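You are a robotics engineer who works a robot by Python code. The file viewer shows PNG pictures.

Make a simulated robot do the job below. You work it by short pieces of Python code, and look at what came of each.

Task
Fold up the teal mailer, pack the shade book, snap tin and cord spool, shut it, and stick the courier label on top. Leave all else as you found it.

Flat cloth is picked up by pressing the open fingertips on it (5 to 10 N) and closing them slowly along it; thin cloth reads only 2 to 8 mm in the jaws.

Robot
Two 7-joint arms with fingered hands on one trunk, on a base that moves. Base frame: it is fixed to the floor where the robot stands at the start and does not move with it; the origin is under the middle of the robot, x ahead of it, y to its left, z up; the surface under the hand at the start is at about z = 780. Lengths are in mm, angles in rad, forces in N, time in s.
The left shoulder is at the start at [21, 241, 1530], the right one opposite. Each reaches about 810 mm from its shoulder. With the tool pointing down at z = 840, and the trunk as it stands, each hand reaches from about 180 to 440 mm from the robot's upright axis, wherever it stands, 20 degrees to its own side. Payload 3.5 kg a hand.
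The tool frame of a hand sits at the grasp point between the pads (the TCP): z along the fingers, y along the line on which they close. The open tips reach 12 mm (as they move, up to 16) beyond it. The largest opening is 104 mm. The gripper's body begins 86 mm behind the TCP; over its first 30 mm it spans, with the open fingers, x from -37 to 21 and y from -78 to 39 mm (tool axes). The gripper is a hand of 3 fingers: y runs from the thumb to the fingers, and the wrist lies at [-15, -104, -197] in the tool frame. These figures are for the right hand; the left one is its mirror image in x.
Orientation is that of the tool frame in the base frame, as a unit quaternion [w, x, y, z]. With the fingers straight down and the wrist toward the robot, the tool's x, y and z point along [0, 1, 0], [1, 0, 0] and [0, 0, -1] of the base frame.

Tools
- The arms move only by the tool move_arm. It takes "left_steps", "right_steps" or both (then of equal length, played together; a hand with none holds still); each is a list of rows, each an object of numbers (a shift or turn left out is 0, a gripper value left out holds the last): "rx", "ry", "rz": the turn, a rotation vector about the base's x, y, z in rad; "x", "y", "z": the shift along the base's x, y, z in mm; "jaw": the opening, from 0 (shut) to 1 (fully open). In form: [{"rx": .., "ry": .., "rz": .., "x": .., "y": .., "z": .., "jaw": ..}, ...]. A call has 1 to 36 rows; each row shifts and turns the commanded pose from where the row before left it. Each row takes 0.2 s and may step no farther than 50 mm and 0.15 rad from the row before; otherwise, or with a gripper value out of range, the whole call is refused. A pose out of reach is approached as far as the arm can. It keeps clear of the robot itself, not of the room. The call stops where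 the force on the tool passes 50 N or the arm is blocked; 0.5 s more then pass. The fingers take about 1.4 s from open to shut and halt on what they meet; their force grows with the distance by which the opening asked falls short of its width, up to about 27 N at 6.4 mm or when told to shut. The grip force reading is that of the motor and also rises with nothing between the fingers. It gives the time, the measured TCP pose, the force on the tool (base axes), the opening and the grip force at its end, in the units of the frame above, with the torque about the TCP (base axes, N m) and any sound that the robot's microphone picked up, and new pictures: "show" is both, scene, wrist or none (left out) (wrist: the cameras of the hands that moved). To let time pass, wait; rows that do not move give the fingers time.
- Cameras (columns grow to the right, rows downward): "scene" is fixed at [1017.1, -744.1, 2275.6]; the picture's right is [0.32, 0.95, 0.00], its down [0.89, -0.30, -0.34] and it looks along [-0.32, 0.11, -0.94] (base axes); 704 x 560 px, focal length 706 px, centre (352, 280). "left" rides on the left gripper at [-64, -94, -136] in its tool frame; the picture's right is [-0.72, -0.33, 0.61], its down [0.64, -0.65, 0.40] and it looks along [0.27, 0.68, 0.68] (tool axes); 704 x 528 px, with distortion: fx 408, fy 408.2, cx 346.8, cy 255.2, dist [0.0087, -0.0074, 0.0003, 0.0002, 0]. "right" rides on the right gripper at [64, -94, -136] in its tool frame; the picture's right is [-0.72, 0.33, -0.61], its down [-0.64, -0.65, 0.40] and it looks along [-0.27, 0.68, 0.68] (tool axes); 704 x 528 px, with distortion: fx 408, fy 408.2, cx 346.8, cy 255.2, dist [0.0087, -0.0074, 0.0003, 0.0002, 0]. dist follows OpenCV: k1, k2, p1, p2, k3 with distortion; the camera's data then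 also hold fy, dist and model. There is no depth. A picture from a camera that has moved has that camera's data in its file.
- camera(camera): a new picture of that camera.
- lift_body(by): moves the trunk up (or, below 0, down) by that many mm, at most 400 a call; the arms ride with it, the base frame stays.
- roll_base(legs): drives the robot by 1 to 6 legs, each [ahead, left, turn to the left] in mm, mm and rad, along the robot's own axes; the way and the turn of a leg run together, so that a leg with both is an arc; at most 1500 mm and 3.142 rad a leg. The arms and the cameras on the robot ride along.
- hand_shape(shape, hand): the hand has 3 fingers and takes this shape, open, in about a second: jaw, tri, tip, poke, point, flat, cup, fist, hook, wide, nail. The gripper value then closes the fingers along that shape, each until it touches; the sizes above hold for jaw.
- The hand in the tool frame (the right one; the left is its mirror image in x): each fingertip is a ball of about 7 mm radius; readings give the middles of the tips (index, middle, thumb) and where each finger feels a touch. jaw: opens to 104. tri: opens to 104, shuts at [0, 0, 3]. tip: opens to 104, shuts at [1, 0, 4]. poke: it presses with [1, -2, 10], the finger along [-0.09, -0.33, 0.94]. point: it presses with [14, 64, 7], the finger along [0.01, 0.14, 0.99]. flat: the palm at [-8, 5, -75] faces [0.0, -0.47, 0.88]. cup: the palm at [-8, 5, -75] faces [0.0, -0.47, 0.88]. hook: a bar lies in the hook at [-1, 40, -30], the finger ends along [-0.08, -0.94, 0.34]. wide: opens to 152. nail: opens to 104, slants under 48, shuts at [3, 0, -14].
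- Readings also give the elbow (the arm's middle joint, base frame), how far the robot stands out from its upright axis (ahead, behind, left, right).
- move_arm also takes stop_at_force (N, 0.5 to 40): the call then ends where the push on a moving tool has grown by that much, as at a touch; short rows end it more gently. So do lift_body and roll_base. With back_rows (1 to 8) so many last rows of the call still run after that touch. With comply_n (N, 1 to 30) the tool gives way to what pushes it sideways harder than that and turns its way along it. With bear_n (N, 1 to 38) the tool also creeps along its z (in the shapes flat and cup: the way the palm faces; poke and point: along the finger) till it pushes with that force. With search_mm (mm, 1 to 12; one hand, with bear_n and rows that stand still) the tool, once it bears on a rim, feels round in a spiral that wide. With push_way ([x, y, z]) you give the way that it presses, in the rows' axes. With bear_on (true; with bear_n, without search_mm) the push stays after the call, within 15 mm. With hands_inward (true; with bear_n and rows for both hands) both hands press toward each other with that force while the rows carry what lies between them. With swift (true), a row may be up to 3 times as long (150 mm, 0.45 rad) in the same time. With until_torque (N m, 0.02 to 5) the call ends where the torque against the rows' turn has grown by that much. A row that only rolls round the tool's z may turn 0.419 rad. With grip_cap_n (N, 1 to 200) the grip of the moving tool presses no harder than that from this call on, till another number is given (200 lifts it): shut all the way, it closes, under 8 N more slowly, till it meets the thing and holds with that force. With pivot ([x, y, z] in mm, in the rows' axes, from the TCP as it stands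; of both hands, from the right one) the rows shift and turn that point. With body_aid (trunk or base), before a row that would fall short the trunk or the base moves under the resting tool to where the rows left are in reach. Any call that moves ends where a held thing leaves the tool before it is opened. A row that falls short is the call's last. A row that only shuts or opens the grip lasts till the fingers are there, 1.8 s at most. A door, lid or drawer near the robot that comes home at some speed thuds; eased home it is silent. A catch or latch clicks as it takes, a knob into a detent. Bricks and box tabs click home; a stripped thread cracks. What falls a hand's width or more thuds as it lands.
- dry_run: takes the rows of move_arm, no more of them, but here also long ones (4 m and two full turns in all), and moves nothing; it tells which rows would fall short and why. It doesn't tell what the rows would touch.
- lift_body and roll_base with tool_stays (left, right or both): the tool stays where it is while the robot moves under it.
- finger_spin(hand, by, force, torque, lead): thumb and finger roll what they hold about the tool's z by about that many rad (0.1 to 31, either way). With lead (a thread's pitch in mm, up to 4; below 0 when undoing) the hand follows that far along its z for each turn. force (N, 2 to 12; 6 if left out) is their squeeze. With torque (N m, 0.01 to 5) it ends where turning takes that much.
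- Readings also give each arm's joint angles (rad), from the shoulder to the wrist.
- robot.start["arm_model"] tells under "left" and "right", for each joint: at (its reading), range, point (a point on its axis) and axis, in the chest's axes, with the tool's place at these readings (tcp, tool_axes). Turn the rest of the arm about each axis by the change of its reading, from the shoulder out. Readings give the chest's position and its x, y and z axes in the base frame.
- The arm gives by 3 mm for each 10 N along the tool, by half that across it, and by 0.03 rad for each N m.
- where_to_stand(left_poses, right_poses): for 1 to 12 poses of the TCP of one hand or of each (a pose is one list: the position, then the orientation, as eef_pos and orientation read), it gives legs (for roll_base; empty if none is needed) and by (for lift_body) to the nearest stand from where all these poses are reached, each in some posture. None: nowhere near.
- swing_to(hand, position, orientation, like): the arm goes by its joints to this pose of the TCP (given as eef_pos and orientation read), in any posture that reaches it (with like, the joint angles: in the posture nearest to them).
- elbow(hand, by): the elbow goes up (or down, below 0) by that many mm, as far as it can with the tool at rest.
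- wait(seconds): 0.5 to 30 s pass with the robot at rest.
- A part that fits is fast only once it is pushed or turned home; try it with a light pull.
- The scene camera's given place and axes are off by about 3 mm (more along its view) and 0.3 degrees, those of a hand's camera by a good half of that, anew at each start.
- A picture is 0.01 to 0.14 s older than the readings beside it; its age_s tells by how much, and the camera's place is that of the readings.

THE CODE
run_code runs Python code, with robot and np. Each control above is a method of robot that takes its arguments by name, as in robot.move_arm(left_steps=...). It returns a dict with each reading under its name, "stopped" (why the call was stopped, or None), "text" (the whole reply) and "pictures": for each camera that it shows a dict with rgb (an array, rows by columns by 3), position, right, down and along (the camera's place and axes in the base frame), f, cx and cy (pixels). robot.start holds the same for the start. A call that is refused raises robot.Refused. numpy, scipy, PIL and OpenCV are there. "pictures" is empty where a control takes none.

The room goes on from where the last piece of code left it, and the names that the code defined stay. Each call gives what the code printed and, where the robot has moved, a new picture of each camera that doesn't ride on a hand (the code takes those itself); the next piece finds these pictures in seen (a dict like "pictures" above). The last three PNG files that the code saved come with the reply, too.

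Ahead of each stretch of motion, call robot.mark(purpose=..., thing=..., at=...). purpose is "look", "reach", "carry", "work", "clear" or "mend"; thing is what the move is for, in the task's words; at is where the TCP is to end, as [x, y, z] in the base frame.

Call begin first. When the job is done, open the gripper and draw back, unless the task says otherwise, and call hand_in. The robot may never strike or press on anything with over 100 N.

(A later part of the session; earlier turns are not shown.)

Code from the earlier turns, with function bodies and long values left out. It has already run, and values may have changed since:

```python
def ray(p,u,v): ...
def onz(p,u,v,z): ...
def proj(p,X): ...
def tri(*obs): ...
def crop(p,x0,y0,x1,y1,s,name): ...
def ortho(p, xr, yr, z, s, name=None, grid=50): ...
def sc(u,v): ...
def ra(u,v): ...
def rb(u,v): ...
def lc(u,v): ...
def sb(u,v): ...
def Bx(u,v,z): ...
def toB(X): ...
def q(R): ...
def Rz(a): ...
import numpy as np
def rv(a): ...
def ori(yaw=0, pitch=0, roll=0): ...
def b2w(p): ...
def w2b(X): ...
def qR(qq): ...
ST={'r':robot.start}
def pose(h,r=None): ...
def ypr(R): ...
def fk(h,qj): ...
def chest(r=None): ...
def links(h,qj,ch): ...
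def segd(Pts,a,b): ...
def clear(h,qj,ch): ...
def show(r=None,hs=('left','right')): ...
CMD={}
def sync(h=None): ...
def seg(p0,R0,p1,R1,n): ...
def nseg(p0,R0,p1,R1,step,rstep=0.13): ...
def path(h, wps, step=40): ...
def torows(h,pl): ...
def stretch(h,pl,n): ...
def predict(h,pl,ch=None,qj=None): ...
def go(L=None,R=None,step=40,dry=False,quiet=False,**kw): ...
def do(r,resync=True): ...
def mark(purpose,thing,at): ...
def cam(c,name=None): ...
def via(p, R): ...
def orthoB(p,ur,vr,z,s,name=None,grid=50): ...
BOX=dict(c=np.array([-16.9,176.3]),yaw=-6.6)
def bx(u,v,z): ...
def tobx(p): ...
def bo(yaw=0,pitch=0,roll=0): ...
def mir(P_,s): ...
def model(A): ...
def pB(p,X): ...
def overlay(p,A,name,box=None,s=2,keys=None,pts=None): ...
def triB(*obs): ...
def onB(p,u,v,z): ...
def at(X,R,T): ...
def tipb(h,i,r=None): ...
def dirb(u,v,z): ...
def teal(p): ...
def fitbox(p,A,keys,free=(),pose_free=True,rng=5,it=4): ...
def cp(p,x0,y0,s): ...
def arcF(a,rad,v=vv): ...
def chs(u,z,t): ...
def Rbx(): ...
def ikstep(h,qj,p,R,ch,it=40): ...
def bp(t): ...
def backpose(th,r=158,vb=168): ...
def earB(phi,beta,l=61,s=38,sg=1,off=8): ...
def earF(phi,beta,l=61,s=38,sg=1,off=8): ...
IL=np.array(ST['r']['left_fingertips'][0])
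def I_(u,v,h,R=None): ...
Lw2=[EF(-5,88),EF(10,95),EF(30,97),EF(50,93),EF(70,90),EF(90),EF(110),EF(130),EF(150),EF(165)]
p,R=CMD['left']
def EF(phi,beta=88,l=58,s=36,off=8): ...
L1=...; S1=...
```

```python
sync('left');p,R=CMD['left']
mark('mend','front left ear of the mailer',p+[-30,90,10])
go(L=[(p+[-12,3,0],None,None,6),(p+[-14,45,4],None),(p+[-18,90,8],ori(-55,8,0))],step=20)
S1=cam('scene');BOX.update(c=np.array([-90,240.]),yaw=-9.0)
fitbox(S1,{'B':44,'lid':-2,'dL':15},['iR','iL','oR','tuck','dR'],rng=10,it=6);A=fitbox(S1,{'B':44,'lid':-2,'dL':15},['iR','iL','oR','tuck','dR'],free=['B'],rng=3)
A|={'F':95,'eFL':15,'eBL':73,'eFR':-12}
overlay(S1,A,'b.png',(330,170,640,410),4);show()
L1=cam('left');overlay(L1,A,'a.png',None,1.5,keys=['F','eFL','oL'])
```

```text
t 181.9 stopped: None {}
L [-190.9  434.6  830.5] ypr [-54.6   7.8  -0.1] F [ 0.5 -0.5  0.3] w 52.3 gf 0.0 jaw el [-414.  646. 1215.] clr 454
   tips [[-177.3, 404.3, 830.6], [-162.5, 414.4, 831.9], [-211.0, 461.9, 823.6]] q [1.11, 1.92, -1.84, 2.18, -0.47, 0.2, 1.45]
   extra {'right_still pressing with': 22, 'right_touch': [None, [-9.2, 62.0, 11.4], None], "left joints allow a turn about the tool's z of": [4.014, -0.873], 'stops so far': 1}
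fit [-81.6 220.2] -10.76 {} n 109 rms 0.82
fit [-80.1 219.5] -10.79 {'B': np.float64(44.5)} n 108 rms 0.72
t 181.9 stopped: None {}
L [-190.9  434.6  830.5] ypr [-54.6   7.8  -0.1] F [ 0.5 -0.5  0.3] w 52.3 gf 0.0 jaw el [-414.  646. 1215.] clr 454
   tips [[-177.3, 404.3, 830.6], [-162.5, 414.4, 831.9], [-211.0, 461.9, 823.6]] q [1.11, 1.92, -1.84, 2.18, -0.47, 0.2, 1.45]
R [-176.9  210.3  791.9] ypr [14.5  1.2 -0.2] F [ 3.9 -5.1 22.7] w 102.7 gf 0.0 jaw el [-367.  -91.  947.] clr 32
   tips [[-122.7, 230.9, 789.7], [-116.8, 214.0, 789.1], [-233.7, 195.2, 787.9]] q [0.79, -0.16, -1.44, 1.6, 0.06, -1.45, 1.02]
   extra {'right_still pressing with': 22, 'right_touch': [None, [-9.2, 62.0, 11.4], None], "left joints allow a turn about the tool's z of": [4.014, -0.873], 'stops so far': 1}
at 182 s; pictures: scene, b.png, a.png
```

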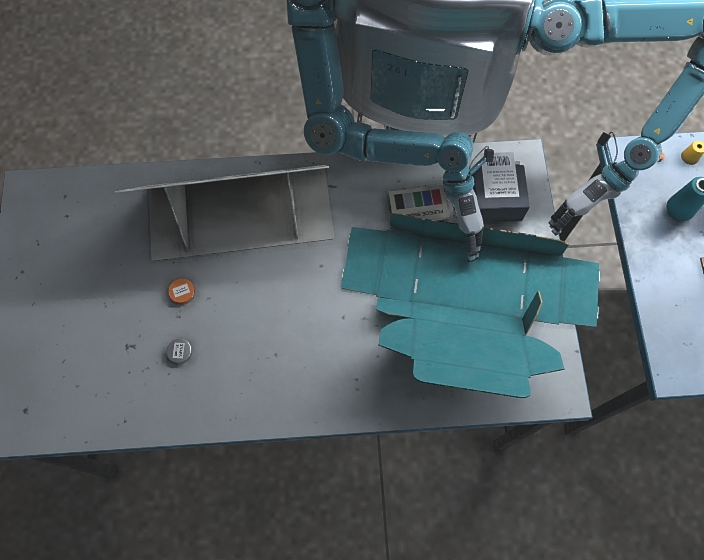

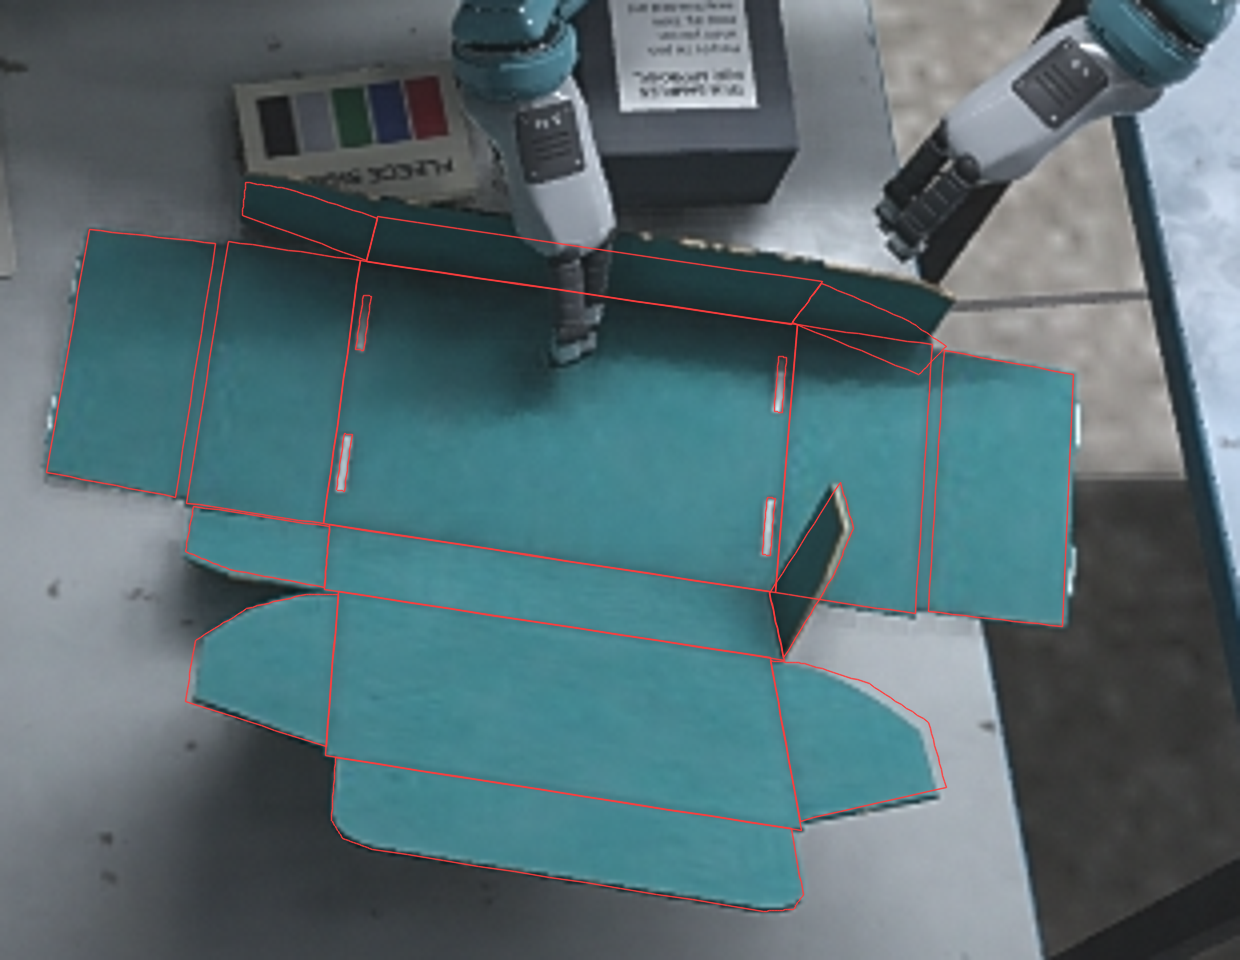

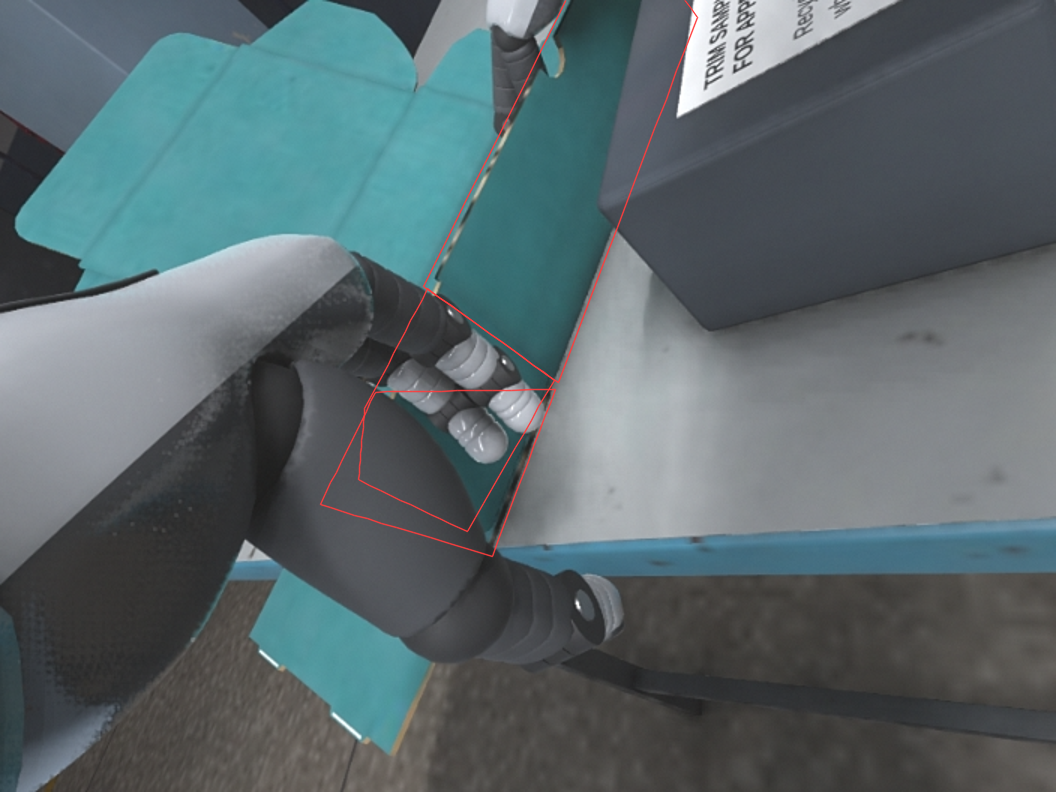

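```python
sync('left');ML=np.array([2.8,33,4.2])
def EF2(phi,beta=89,l=58,off=15):
    s=np.interp(phi,[0,50,100],[19,20,32]);X=earF(phi,beta,l,s,1,off)
    R=bo(np.interp(phi,[0,100,170],[-72,-80,-85]),np.interp(phi,[0,60,100,150],[0,2,10,5]),np.interp(phi,[0,35,80,150],[22,20,3,-8]))
    return (at(bx(*X),R,ML),R)
Lw=[EF2(-8)];Lw2=[EF2(f) for f in range(2,163,10)]
go(L=Lw+Lw2,dry=True,step=25)
mark('reach','front left ear of the mailer',Lw[0][0])
go(L=Lw,step=12)
mark('work','front left ear of the mailer',EF2(62)[0])
r=go(L=Lw2[:7],step=14,stop_at_force=6)
L1=cam('left');overlay(L1,{'F':89,'eFL':62},'a.png',None,1.5,keys=['F','eFL'])
S1=cam('scene');overlay(S1,{'F':89,'eFL':62},'b.png',(440,190,660,340),5,keys=['F','eFL','oL','iL'])
```

```text
left pred clr [454, 454, 454, 454, 454, 454, 454, 454, 454, 454, 454, 454, 454, 454, 454, 454, 454, 454, 454, 454, 452, 445] maxerr 0 elbow [-262.  592. 1135.] q [ 1.3   1.3  -1.68  1.71 -0.89  0.89  1.76] sh-wr 424
22 rows; every row is in reach
left fingertips at the last pose, as now bent (base frame): [[559.0, -222.0, 815.0], [575.0, -228.0, 813.0], [590.0, -162.0, 809.0]]
t 183.4 stopped: None {}
L [-156.3  445.8  800.8] ypr [-82.8   0.1  22.4] F [ 0.2 -0.  -0.4] w 52.3 gf 0.0 jaw el [-388.  646. 1193.] clr 452
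   tips [[-156.5, 413.2, 794.5], [-140.5, 414.7, 802.4], [-160.2, 480.1, 798.4]] q [1.18, 1.81, -1.9, 2.11, -0.76, 0.19, 1.14]
   extra {'right_still pressing with': 22, 'right_touch': [None, [-8.9, 62.2, 10.5], None], "left joints allow a turn about the tool's z of": [3.491, -0.698], 'stops so far': 1}
t 186.0 stopped: stopped in row 5 (left hand): the force on the tool changed by as much as was asked; the commanded pose now lies on the row's line, as far along as the tool got {}
L [-113.4  440.2  802.9] ypr [-85.5   1.   20.3] F [-1.   1.8  0.4] w 52.0 gf 0.0 jaw el [-357.  641. 1178.] clr 452
   tips [[-115.5, 407.6, 797.2], [-99.2, 408.3, 804.5], [-115.5, 474.6, 800.0]] q [1.17, 1.7, -1.77, 1.95, -0.75, 0.35, 1.2]
   extra {'left_touch': [None, [15.4, 51.5, -5.6], None], 'right_still pressing with': 22, 'right_touch': [None, [-9.0, 62.0, 11.4], None], "left joints allow a turn about the tool's z of": [3.665, -0.698], 'stops so far': 1, 'stopped in row 5 (left hand)': "the force on the tool changed by as much as was asked; the commanded pose now lies on the row's line, as far along as the tool got"}
at 186 s; pictures: scene, a.png, b.png
```

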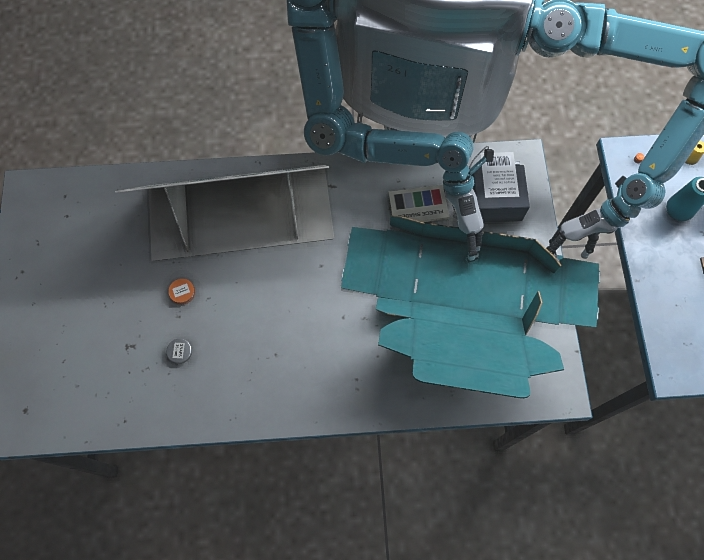

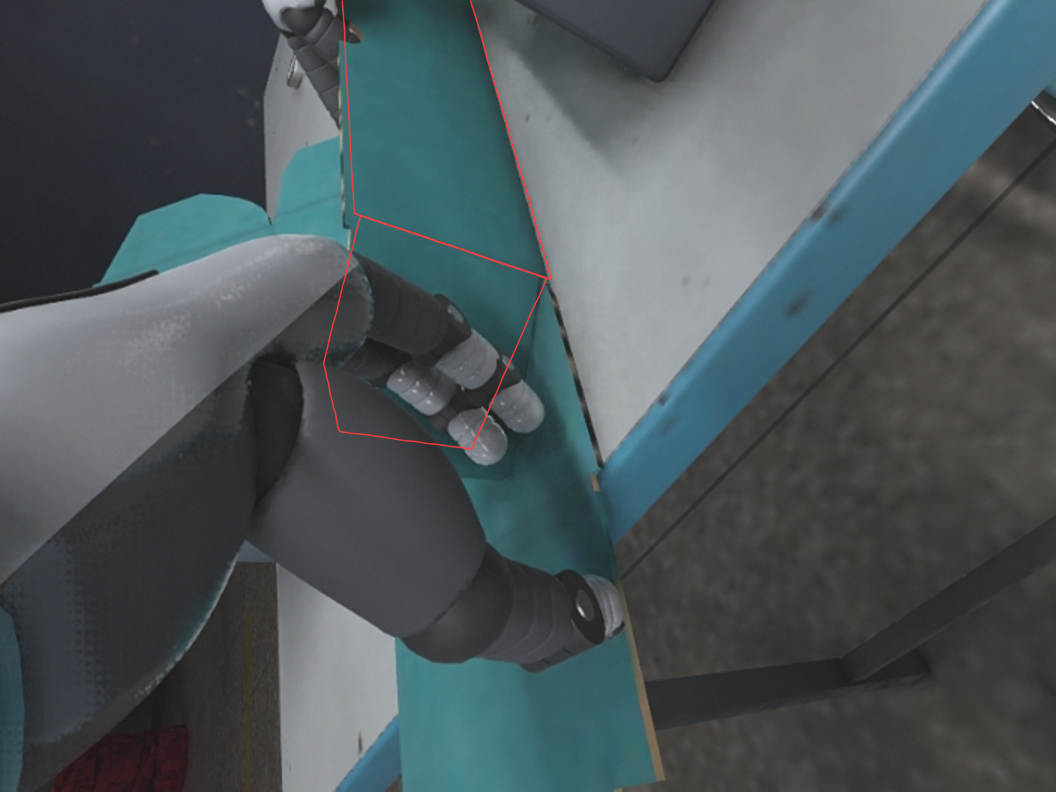

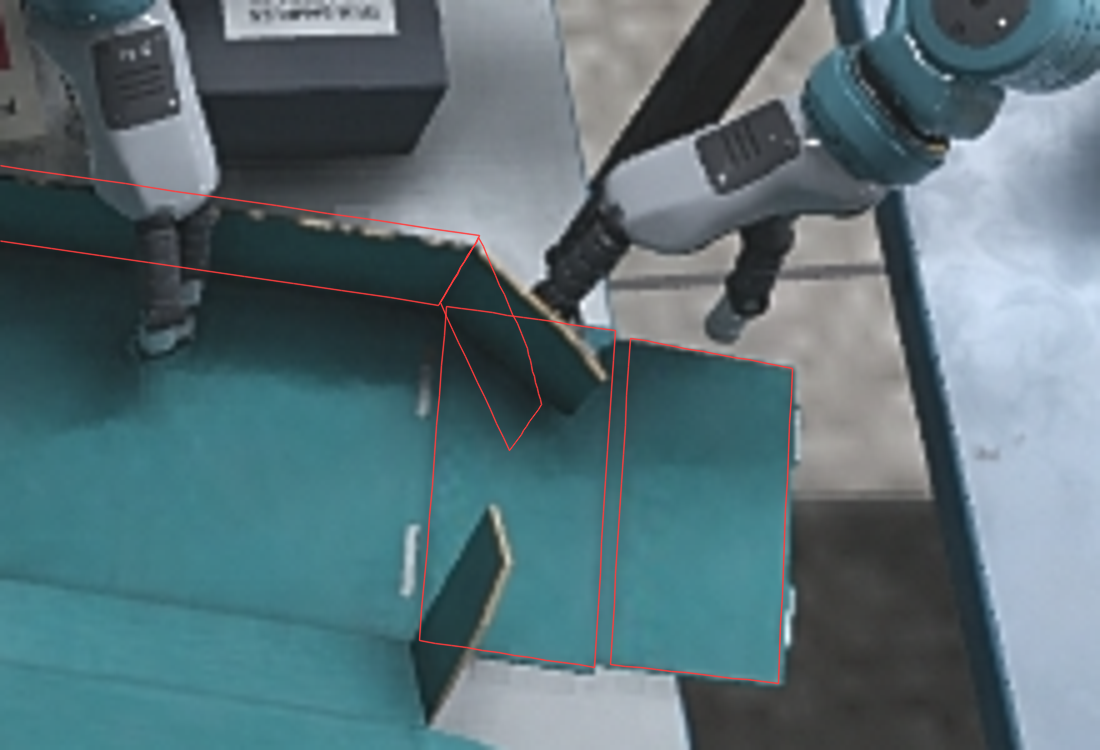

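```python
def EF3(f): return EF2(f,90,np.interp(f,[30,60,90,150],[68,66,60,58]),np.interp(f,[30,60,100,150],[20,20,15,15]))
mark('work','front left ear of the mailer',EF3(100)[0])
r=go(L=[EF3(f) for f in range(36,101,8)],step=14,stop_at_force=8)
L1=cam('left');overlay(L1,{'F':89,'eFL':100},'a.png',None,1.5,keys=['F','eFL'])
S1=cam('scene');overlay(S1,{'F':89,'eFL':100},'b.png',(440,190,660,340),5,keys=['F','eFL','oL','iL'])
```

```text
t 187.6 stopped: stopped in row 3 (left hand): the force on the tool changed by as much as was asked; the commanded pose now lies on the row's line, as far along as the tool got {}
L [-102.1  444.7  803.7] ypr [-87.    1.5  17. ] F [0.6 0.4 0.6] w 51.7 gf 0.0 jaw el [-347.  639. 1172.] clr 452
   tips [[-105.5, 412.1, 798.5], [-88.7, 412.4, 804.9], [-103.4, 479.1, 800.5]] q [1.17, 1.66, -1.72, 1.86, -0.75, 0.48, 1.24]
   extra {'left_touch': [None, [15.8, 61.3, -32.8], None], 'right_still pressing with': 22, 'right_touch': [None, [-9.4, 62.8, 11.7], None], "left joints allow a turn about the tool's z of": [3.665, -2.793], 'stops so far': 1, 'stopped in row 3 (left hand)': "the force on the tool changed by as much as was asked; the commanded pose now lies on the row's line, as far along as the tool got"}
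at 188 s; pictures: scene, a.png, b.png
```

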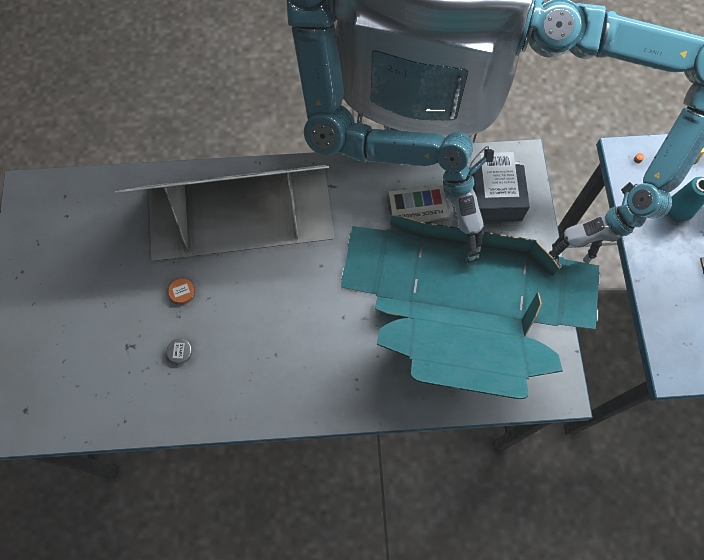

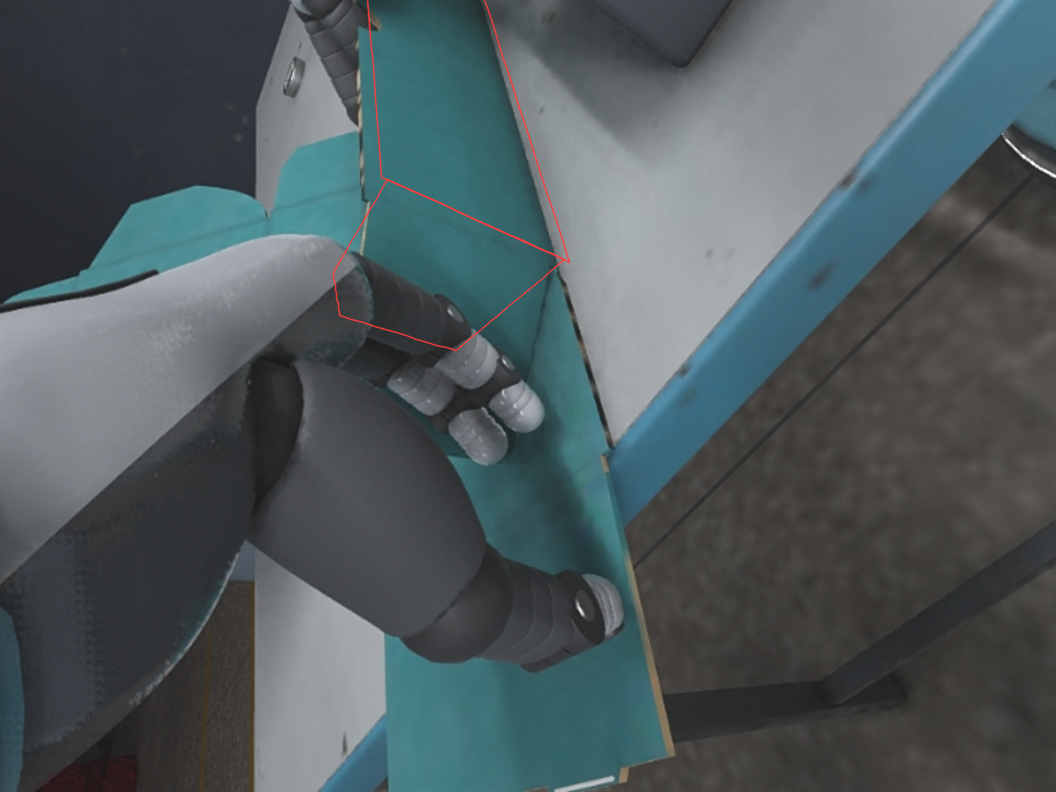

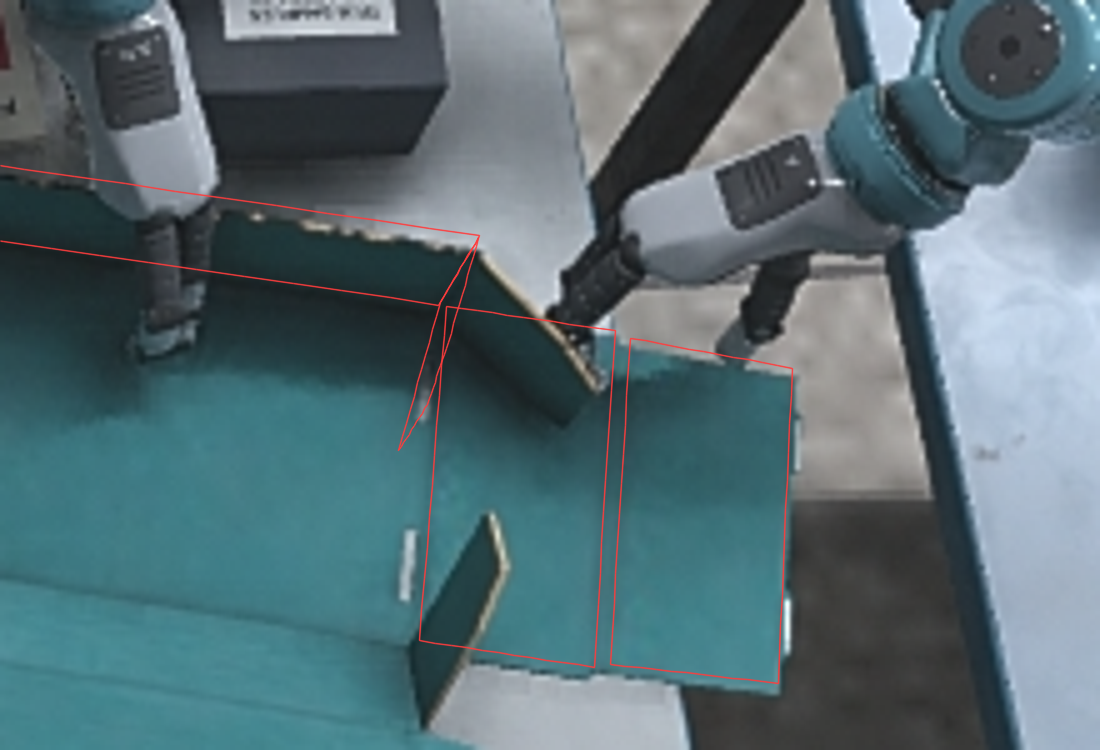

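```python
do(robot.hand_shape(shape='poke',hand='left'),False)
S1=cam('scene');A=fitbox(S1,{'B':44,'lid':-2,'dL':15},['iR','iL','oR','tuck','dR'],free=['B'],rng=3)
sync('left');PL=np.array([-1.5,-1.5,3.4])
def EF4(phi,beta=89,l=64,off=8):
    s=np.interp(phi,[0,70,150],[16,16,26]);X=earF(phi,beta,l,s,1,off)
    R=bo(np.interp(phi,[30,100,170],[-62,-88,-108]),np.interp(phi,[0,100,170],[31,31,24]),np.interp(phi,[30,80,170],[8,0,-10]))
    return (at(bx(*X),R,PL),R)
go(L=[EF4(f) for f in range(28,171,10)],dry=True,step=25)
mark('work','front left ear of the mailer',EF4(100)[0])
go(L=[EF4(28)],step=12,quiet=True)
r=go(L=[EF4(f) for f in range(36,101,8)],step=14,stop_at_force=7)
L1=cam('left');overlay(L1,{'F':89,'eFL':100},'a.png',None,1.5,keys=['F','eFL'])
S1=cam('scene');overlay(S1,{'F':89,'eFL':100},'b.png',(440,190,660,340),5,keys=['F','eFL','oL','iL'])
```

```text
t 189.2 stopped: None {}
L [-103.7  444.4  803.5] ypr [-86.8   1.4  16.9] F [-0.  -0.6  0.2] w 0.0 gf 0.1 poke el [-347.  639. 1172.] clr 452
   tips [[-104.3, 438.3, 797.5], [-108.5, 449.2, 849.2], [-125.2, 441.8, 836.2]] q [1.17, 1.66, -1.72, 1.86, -0.75, 0.48, 1.25]
R [-176.4  210.   791.9] ypr [14.3  1.5 -0.3] F [ 5.8 -5.1 22.3] w 101.8 gf 0.1 jaw el [-367.  -87.  946.] clr 30
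   tips [[-120.7, 230.2, 790.8], [-115.7, 213.8, 789.5], [-233.3, 195.1, 787.7]] q [0.79, -0.16, -1.44, 1.6, 0.06, -1.46, 1.02]
   extra {'right_still pressing with': 22, 'right_touch': [None, [-8.0, 62.9, 10.3], None], 'stops so far': 1}
fit [-78.8 219.2] -11.6 {'B': np.float64(44.5)} n 106 rms 0.75
left pred clr [452, 452, 452, 452, 452, 452, 452, 452, 452, 452, 452, 452, 452, 451, 440, 429, 420, 411, 405] maxerr 0 elbow [-194.  526. 1124.] q [ 1.49  0.99 -2.08  1.32 -0.33  1.24  1.13] sh-wr 493
19 rows; every row is in reach
left fingertips at the last pose, as now bent (base frame): [[551.0, -233.0, 809.0], [584.0, -226.0, 848.0], [565.0, -217.0, 848.0]]
t 195.1 stopped: None {}
L [-68.8 340.8 807.5] ypr [-99.2  30.9  -2.6] F [-0.1  0.2 -0.2] w 0.0 gf 0.0 poke el [-223.  557. 1105.] clr 454
   tips [[-71.9, 338.9, 805.1], [-53.5, 365.7, 846.1], [-69.0, 365.0, 841.2]] q [1.31, 1.11, -1.94, 1.15, -0.07, 1.24, 0.93]
   extra {'left_touch': [[-5.1, 5.3, 11.3], None, None], 'right_still pressing with': 22, 'right_touch': [None, [-9.0, 62.3, 11.5], None], "left joints allow a turn about the tool's z of": [6.283, -4.887], 'stops so far': 1}
at 195 s; pictures: scene, a.png, b.png
```

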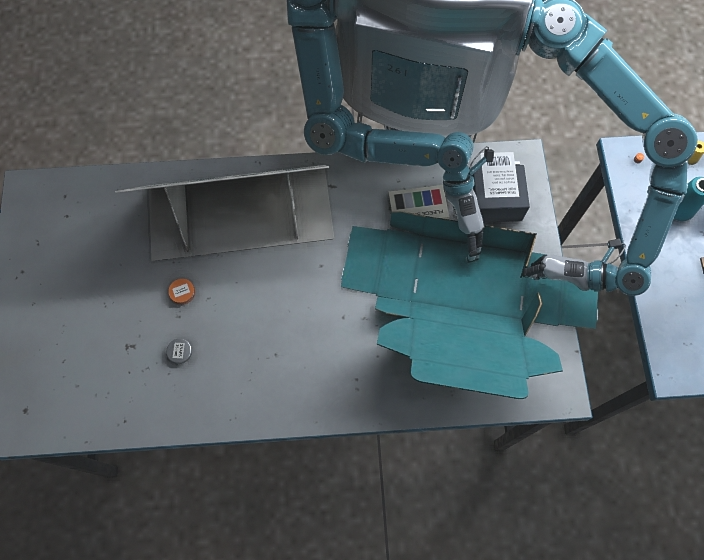

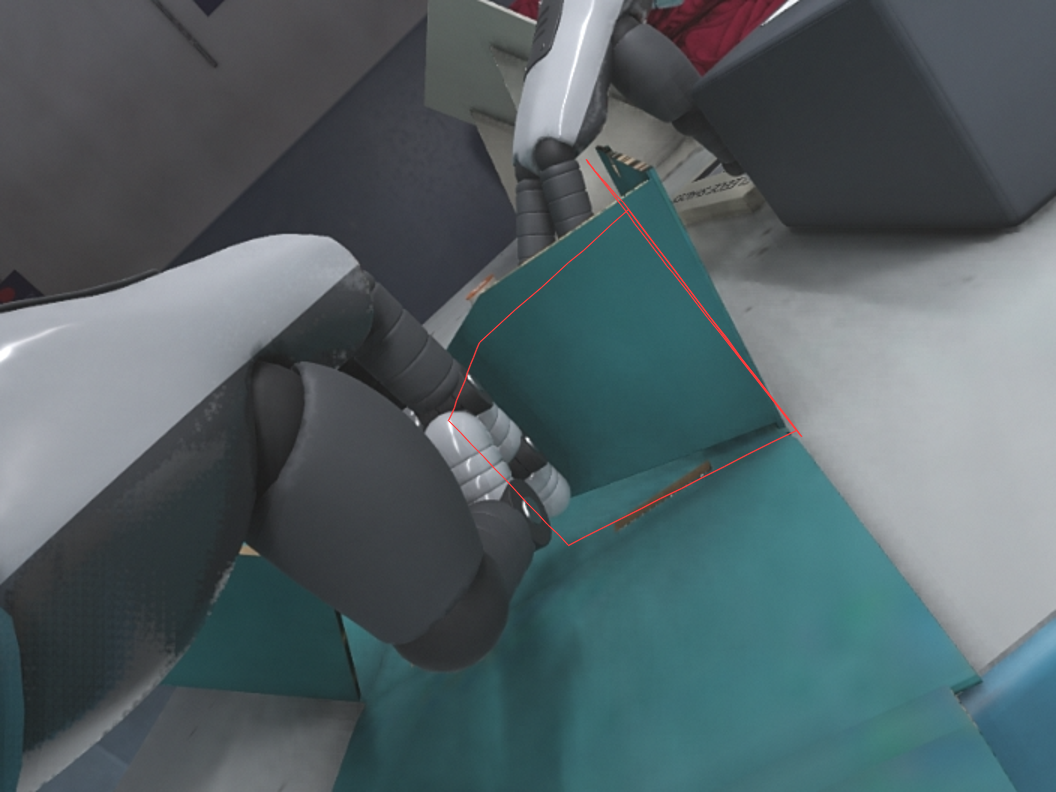

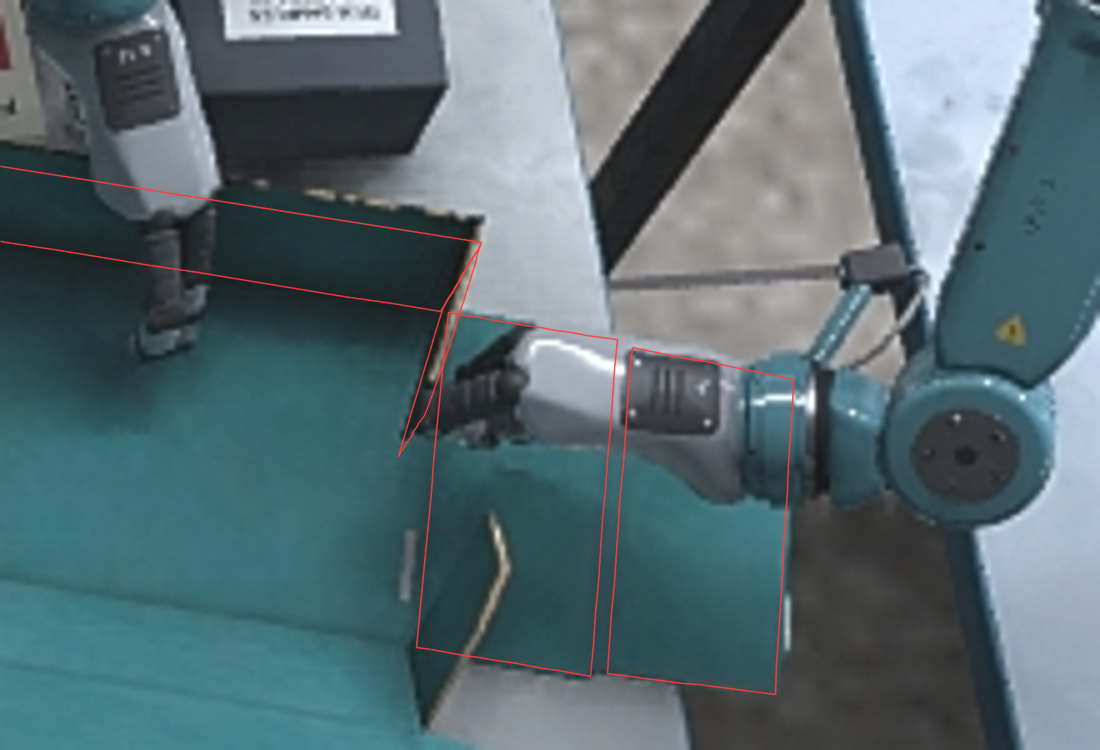

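```python
sync('left')
def EF5(phi,l=61,off=8):
    beta=np.interp(phi,[100,130,172],[79,76,74]);s=np.interp(phi,[100,125,172],[14,24,27]);X=earF(phi,beta,l,s,1,off)
    R=bo(np.interp(phi,[30,100,170],[-62,-88,-108]),np.interp(phi,[0,100,170],[31,31,24]),np.interp(phi,[30,80,170],[8,0,-10]))
    return (at(bx(*X),R,PL),R)
print(tipb('left',0),earF(108,78,61,17),earF(168,74,61,27))
mark('work','front left ear of the mailer',EF5(168)[0])
r=go(L=[EF5(f) for f in np.linspace(108,168,7)],step=14,stop_at_force=7)
L1=cam('left');overlay(L1,{'F':74,'eFL':168},'a.png',None,1.5,keys=['F','eFL'])
S1=cam('scene');overlay(S1,{'F':74,'eFL':168},'b.png',(440,190,660,340),5,keys=['F','eFL','oL','iL'])
```

```text
[-17.4 118.7 805.1] [-25.36969227 111.25841547 810.40437705] [-68.72885182  64.49628988 812.80677989]
t 198.8 stopped: None {}
L [-131.   295.9  814.1] ypr [-119.5   24.1   -9.8] F [ 0.8 -0.8  0.3] w 0.0 gf 0.1 poke el [-201.  536. 1123.] clr 405
   tips [[-131.4, 306.1, 811.9], [-105.7, 307.2, 853.9], [-120.7, 312.8, 850.6]] q [1.47, 1.02, -2.04, 1.36, -0.37, 1.24, 1.15]
   extra {'left_touch': [[-6.9, -8.4, 7.5], None, None], 'right_still pressing with': 22, 'right_touch': [None, [-9.7, 62.0, 11.2], None], "left joints allow a turn about the tool's z of": [4.712, -1.222], 'stops so far': 1}
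at 199 s; pictures: scene, a.png, b.png
```

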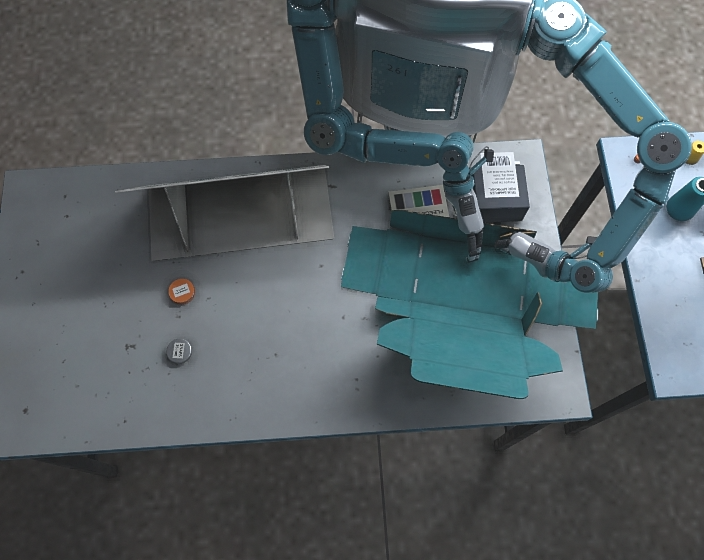

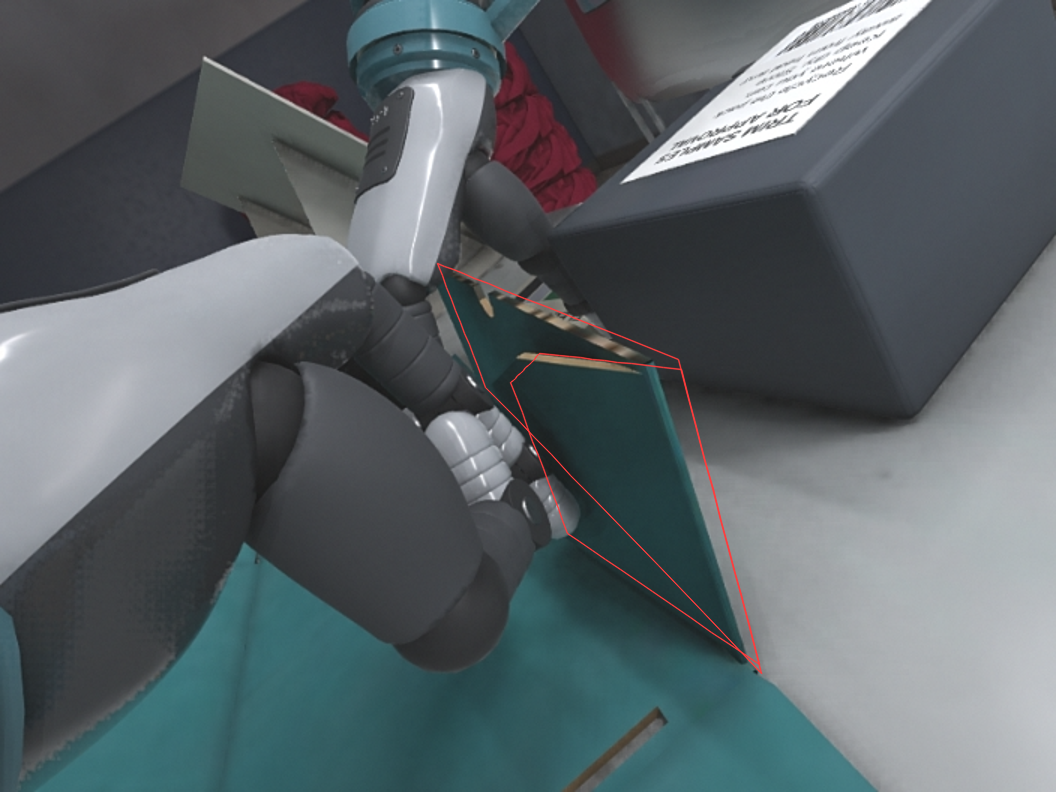

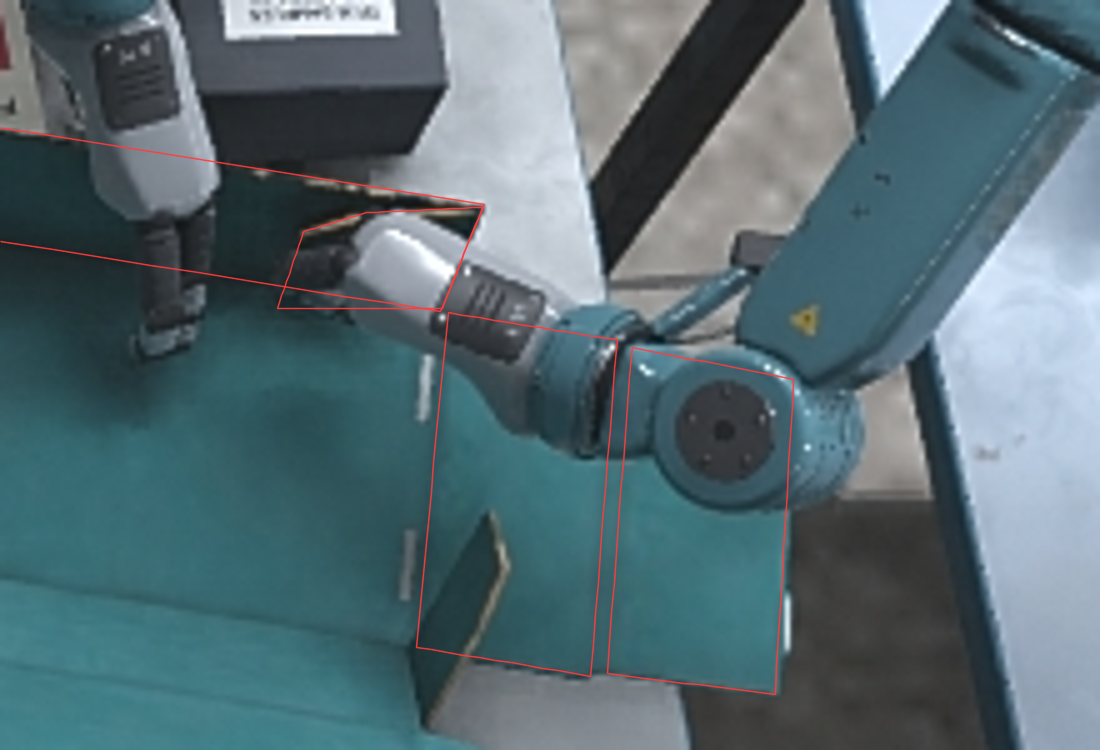

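```python
mark('clear','front left ear of the mailer',bx(-30,260,830))
go(L=[EF5(172),EF5(150),EF5(125),EF5(100),(at(bx(-18,160,812),bo(-80,30),PL),bo(-80,30)),(at(bx(-50,285,822),bo(-65,28),PL),bo(-65,28))],step=26)
do(robot.hand_shape(shape='nail',hand='left'),False)
S1=cam('scene');A=fitbox(S1,{'B':44,'lid':-2,'dL':15},['iR','oR','tuck','dR'],free=['B'],rng=3)
A|={'F':77,'eFL':82,'eBL':73,'eFR':-12}
overlay(S1,A,'b.png',(330,170,660,410),4)
```

```text
t 201.8 stopped: None {}
L [-70.7 511.2 822.8] ypr [-77.   28.3  -0.1] F [ 0.6 -0.5  0.6] w 0.0 gf 0.1 poke el [-292.  609. 1128.] clr 454
   tips [[-72.8, 509.1, 820.1], [-67.1, 537.9, 863.0], [-81.1, 531.7, 857.4]] q [1.13, 1.4, -1.84, 1.02, 0.09, 1.32, 0.85]
   extra {'right_still pressing with': 22, 'right_touch': [None, [-9.7, 61.5, 10.5], None], "left joints allow a turn about the tool's z of": [5.76, -4.887], 'stops so far': 1}
t 202.7 stopped: None {}
L [-70.7 510.9 823. ] ypr [-77.   28.2  -0.1] F [ 0.2 -0.  -1. ] w 96.9 gf 0.1 nail el [-292.  611. 1128.] clr 454
   tips [[-59.2, 460.8, 847.4], [-67.1, 537.6, 863.3], [-82.5, 559.7, 794.3]] q [1.13, 1.4, -1.84, 1.02, 0.09, 1.32, 0.85]
R [-175.4  211.9  792.4] ypr [14.4  1.5 -0.3] F [ 4.5 -4.5 22.3] w 101.8 gf 0.0 jaw el [-364.  -90.  946.] clr 31
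   tips [[-119.7, 232.2, 791.3], [-115.2, 216.2, 789.5], [-232.2, 196.9, 788.2]] q [0.79, -0.16, -1.44, 1.6, 0.06, -1.45, 1.02]
   extra {'right_still pressing with': 22, 'right_touch': [None, [-10.0, 61.9, 10.8], None], 'stops so far': 1}
fit [-80.6 218.3] -11.28 {'B': np.float64(44.2)} n 87 rms 0.65
at 203 s; pictures: scene, b.png
```

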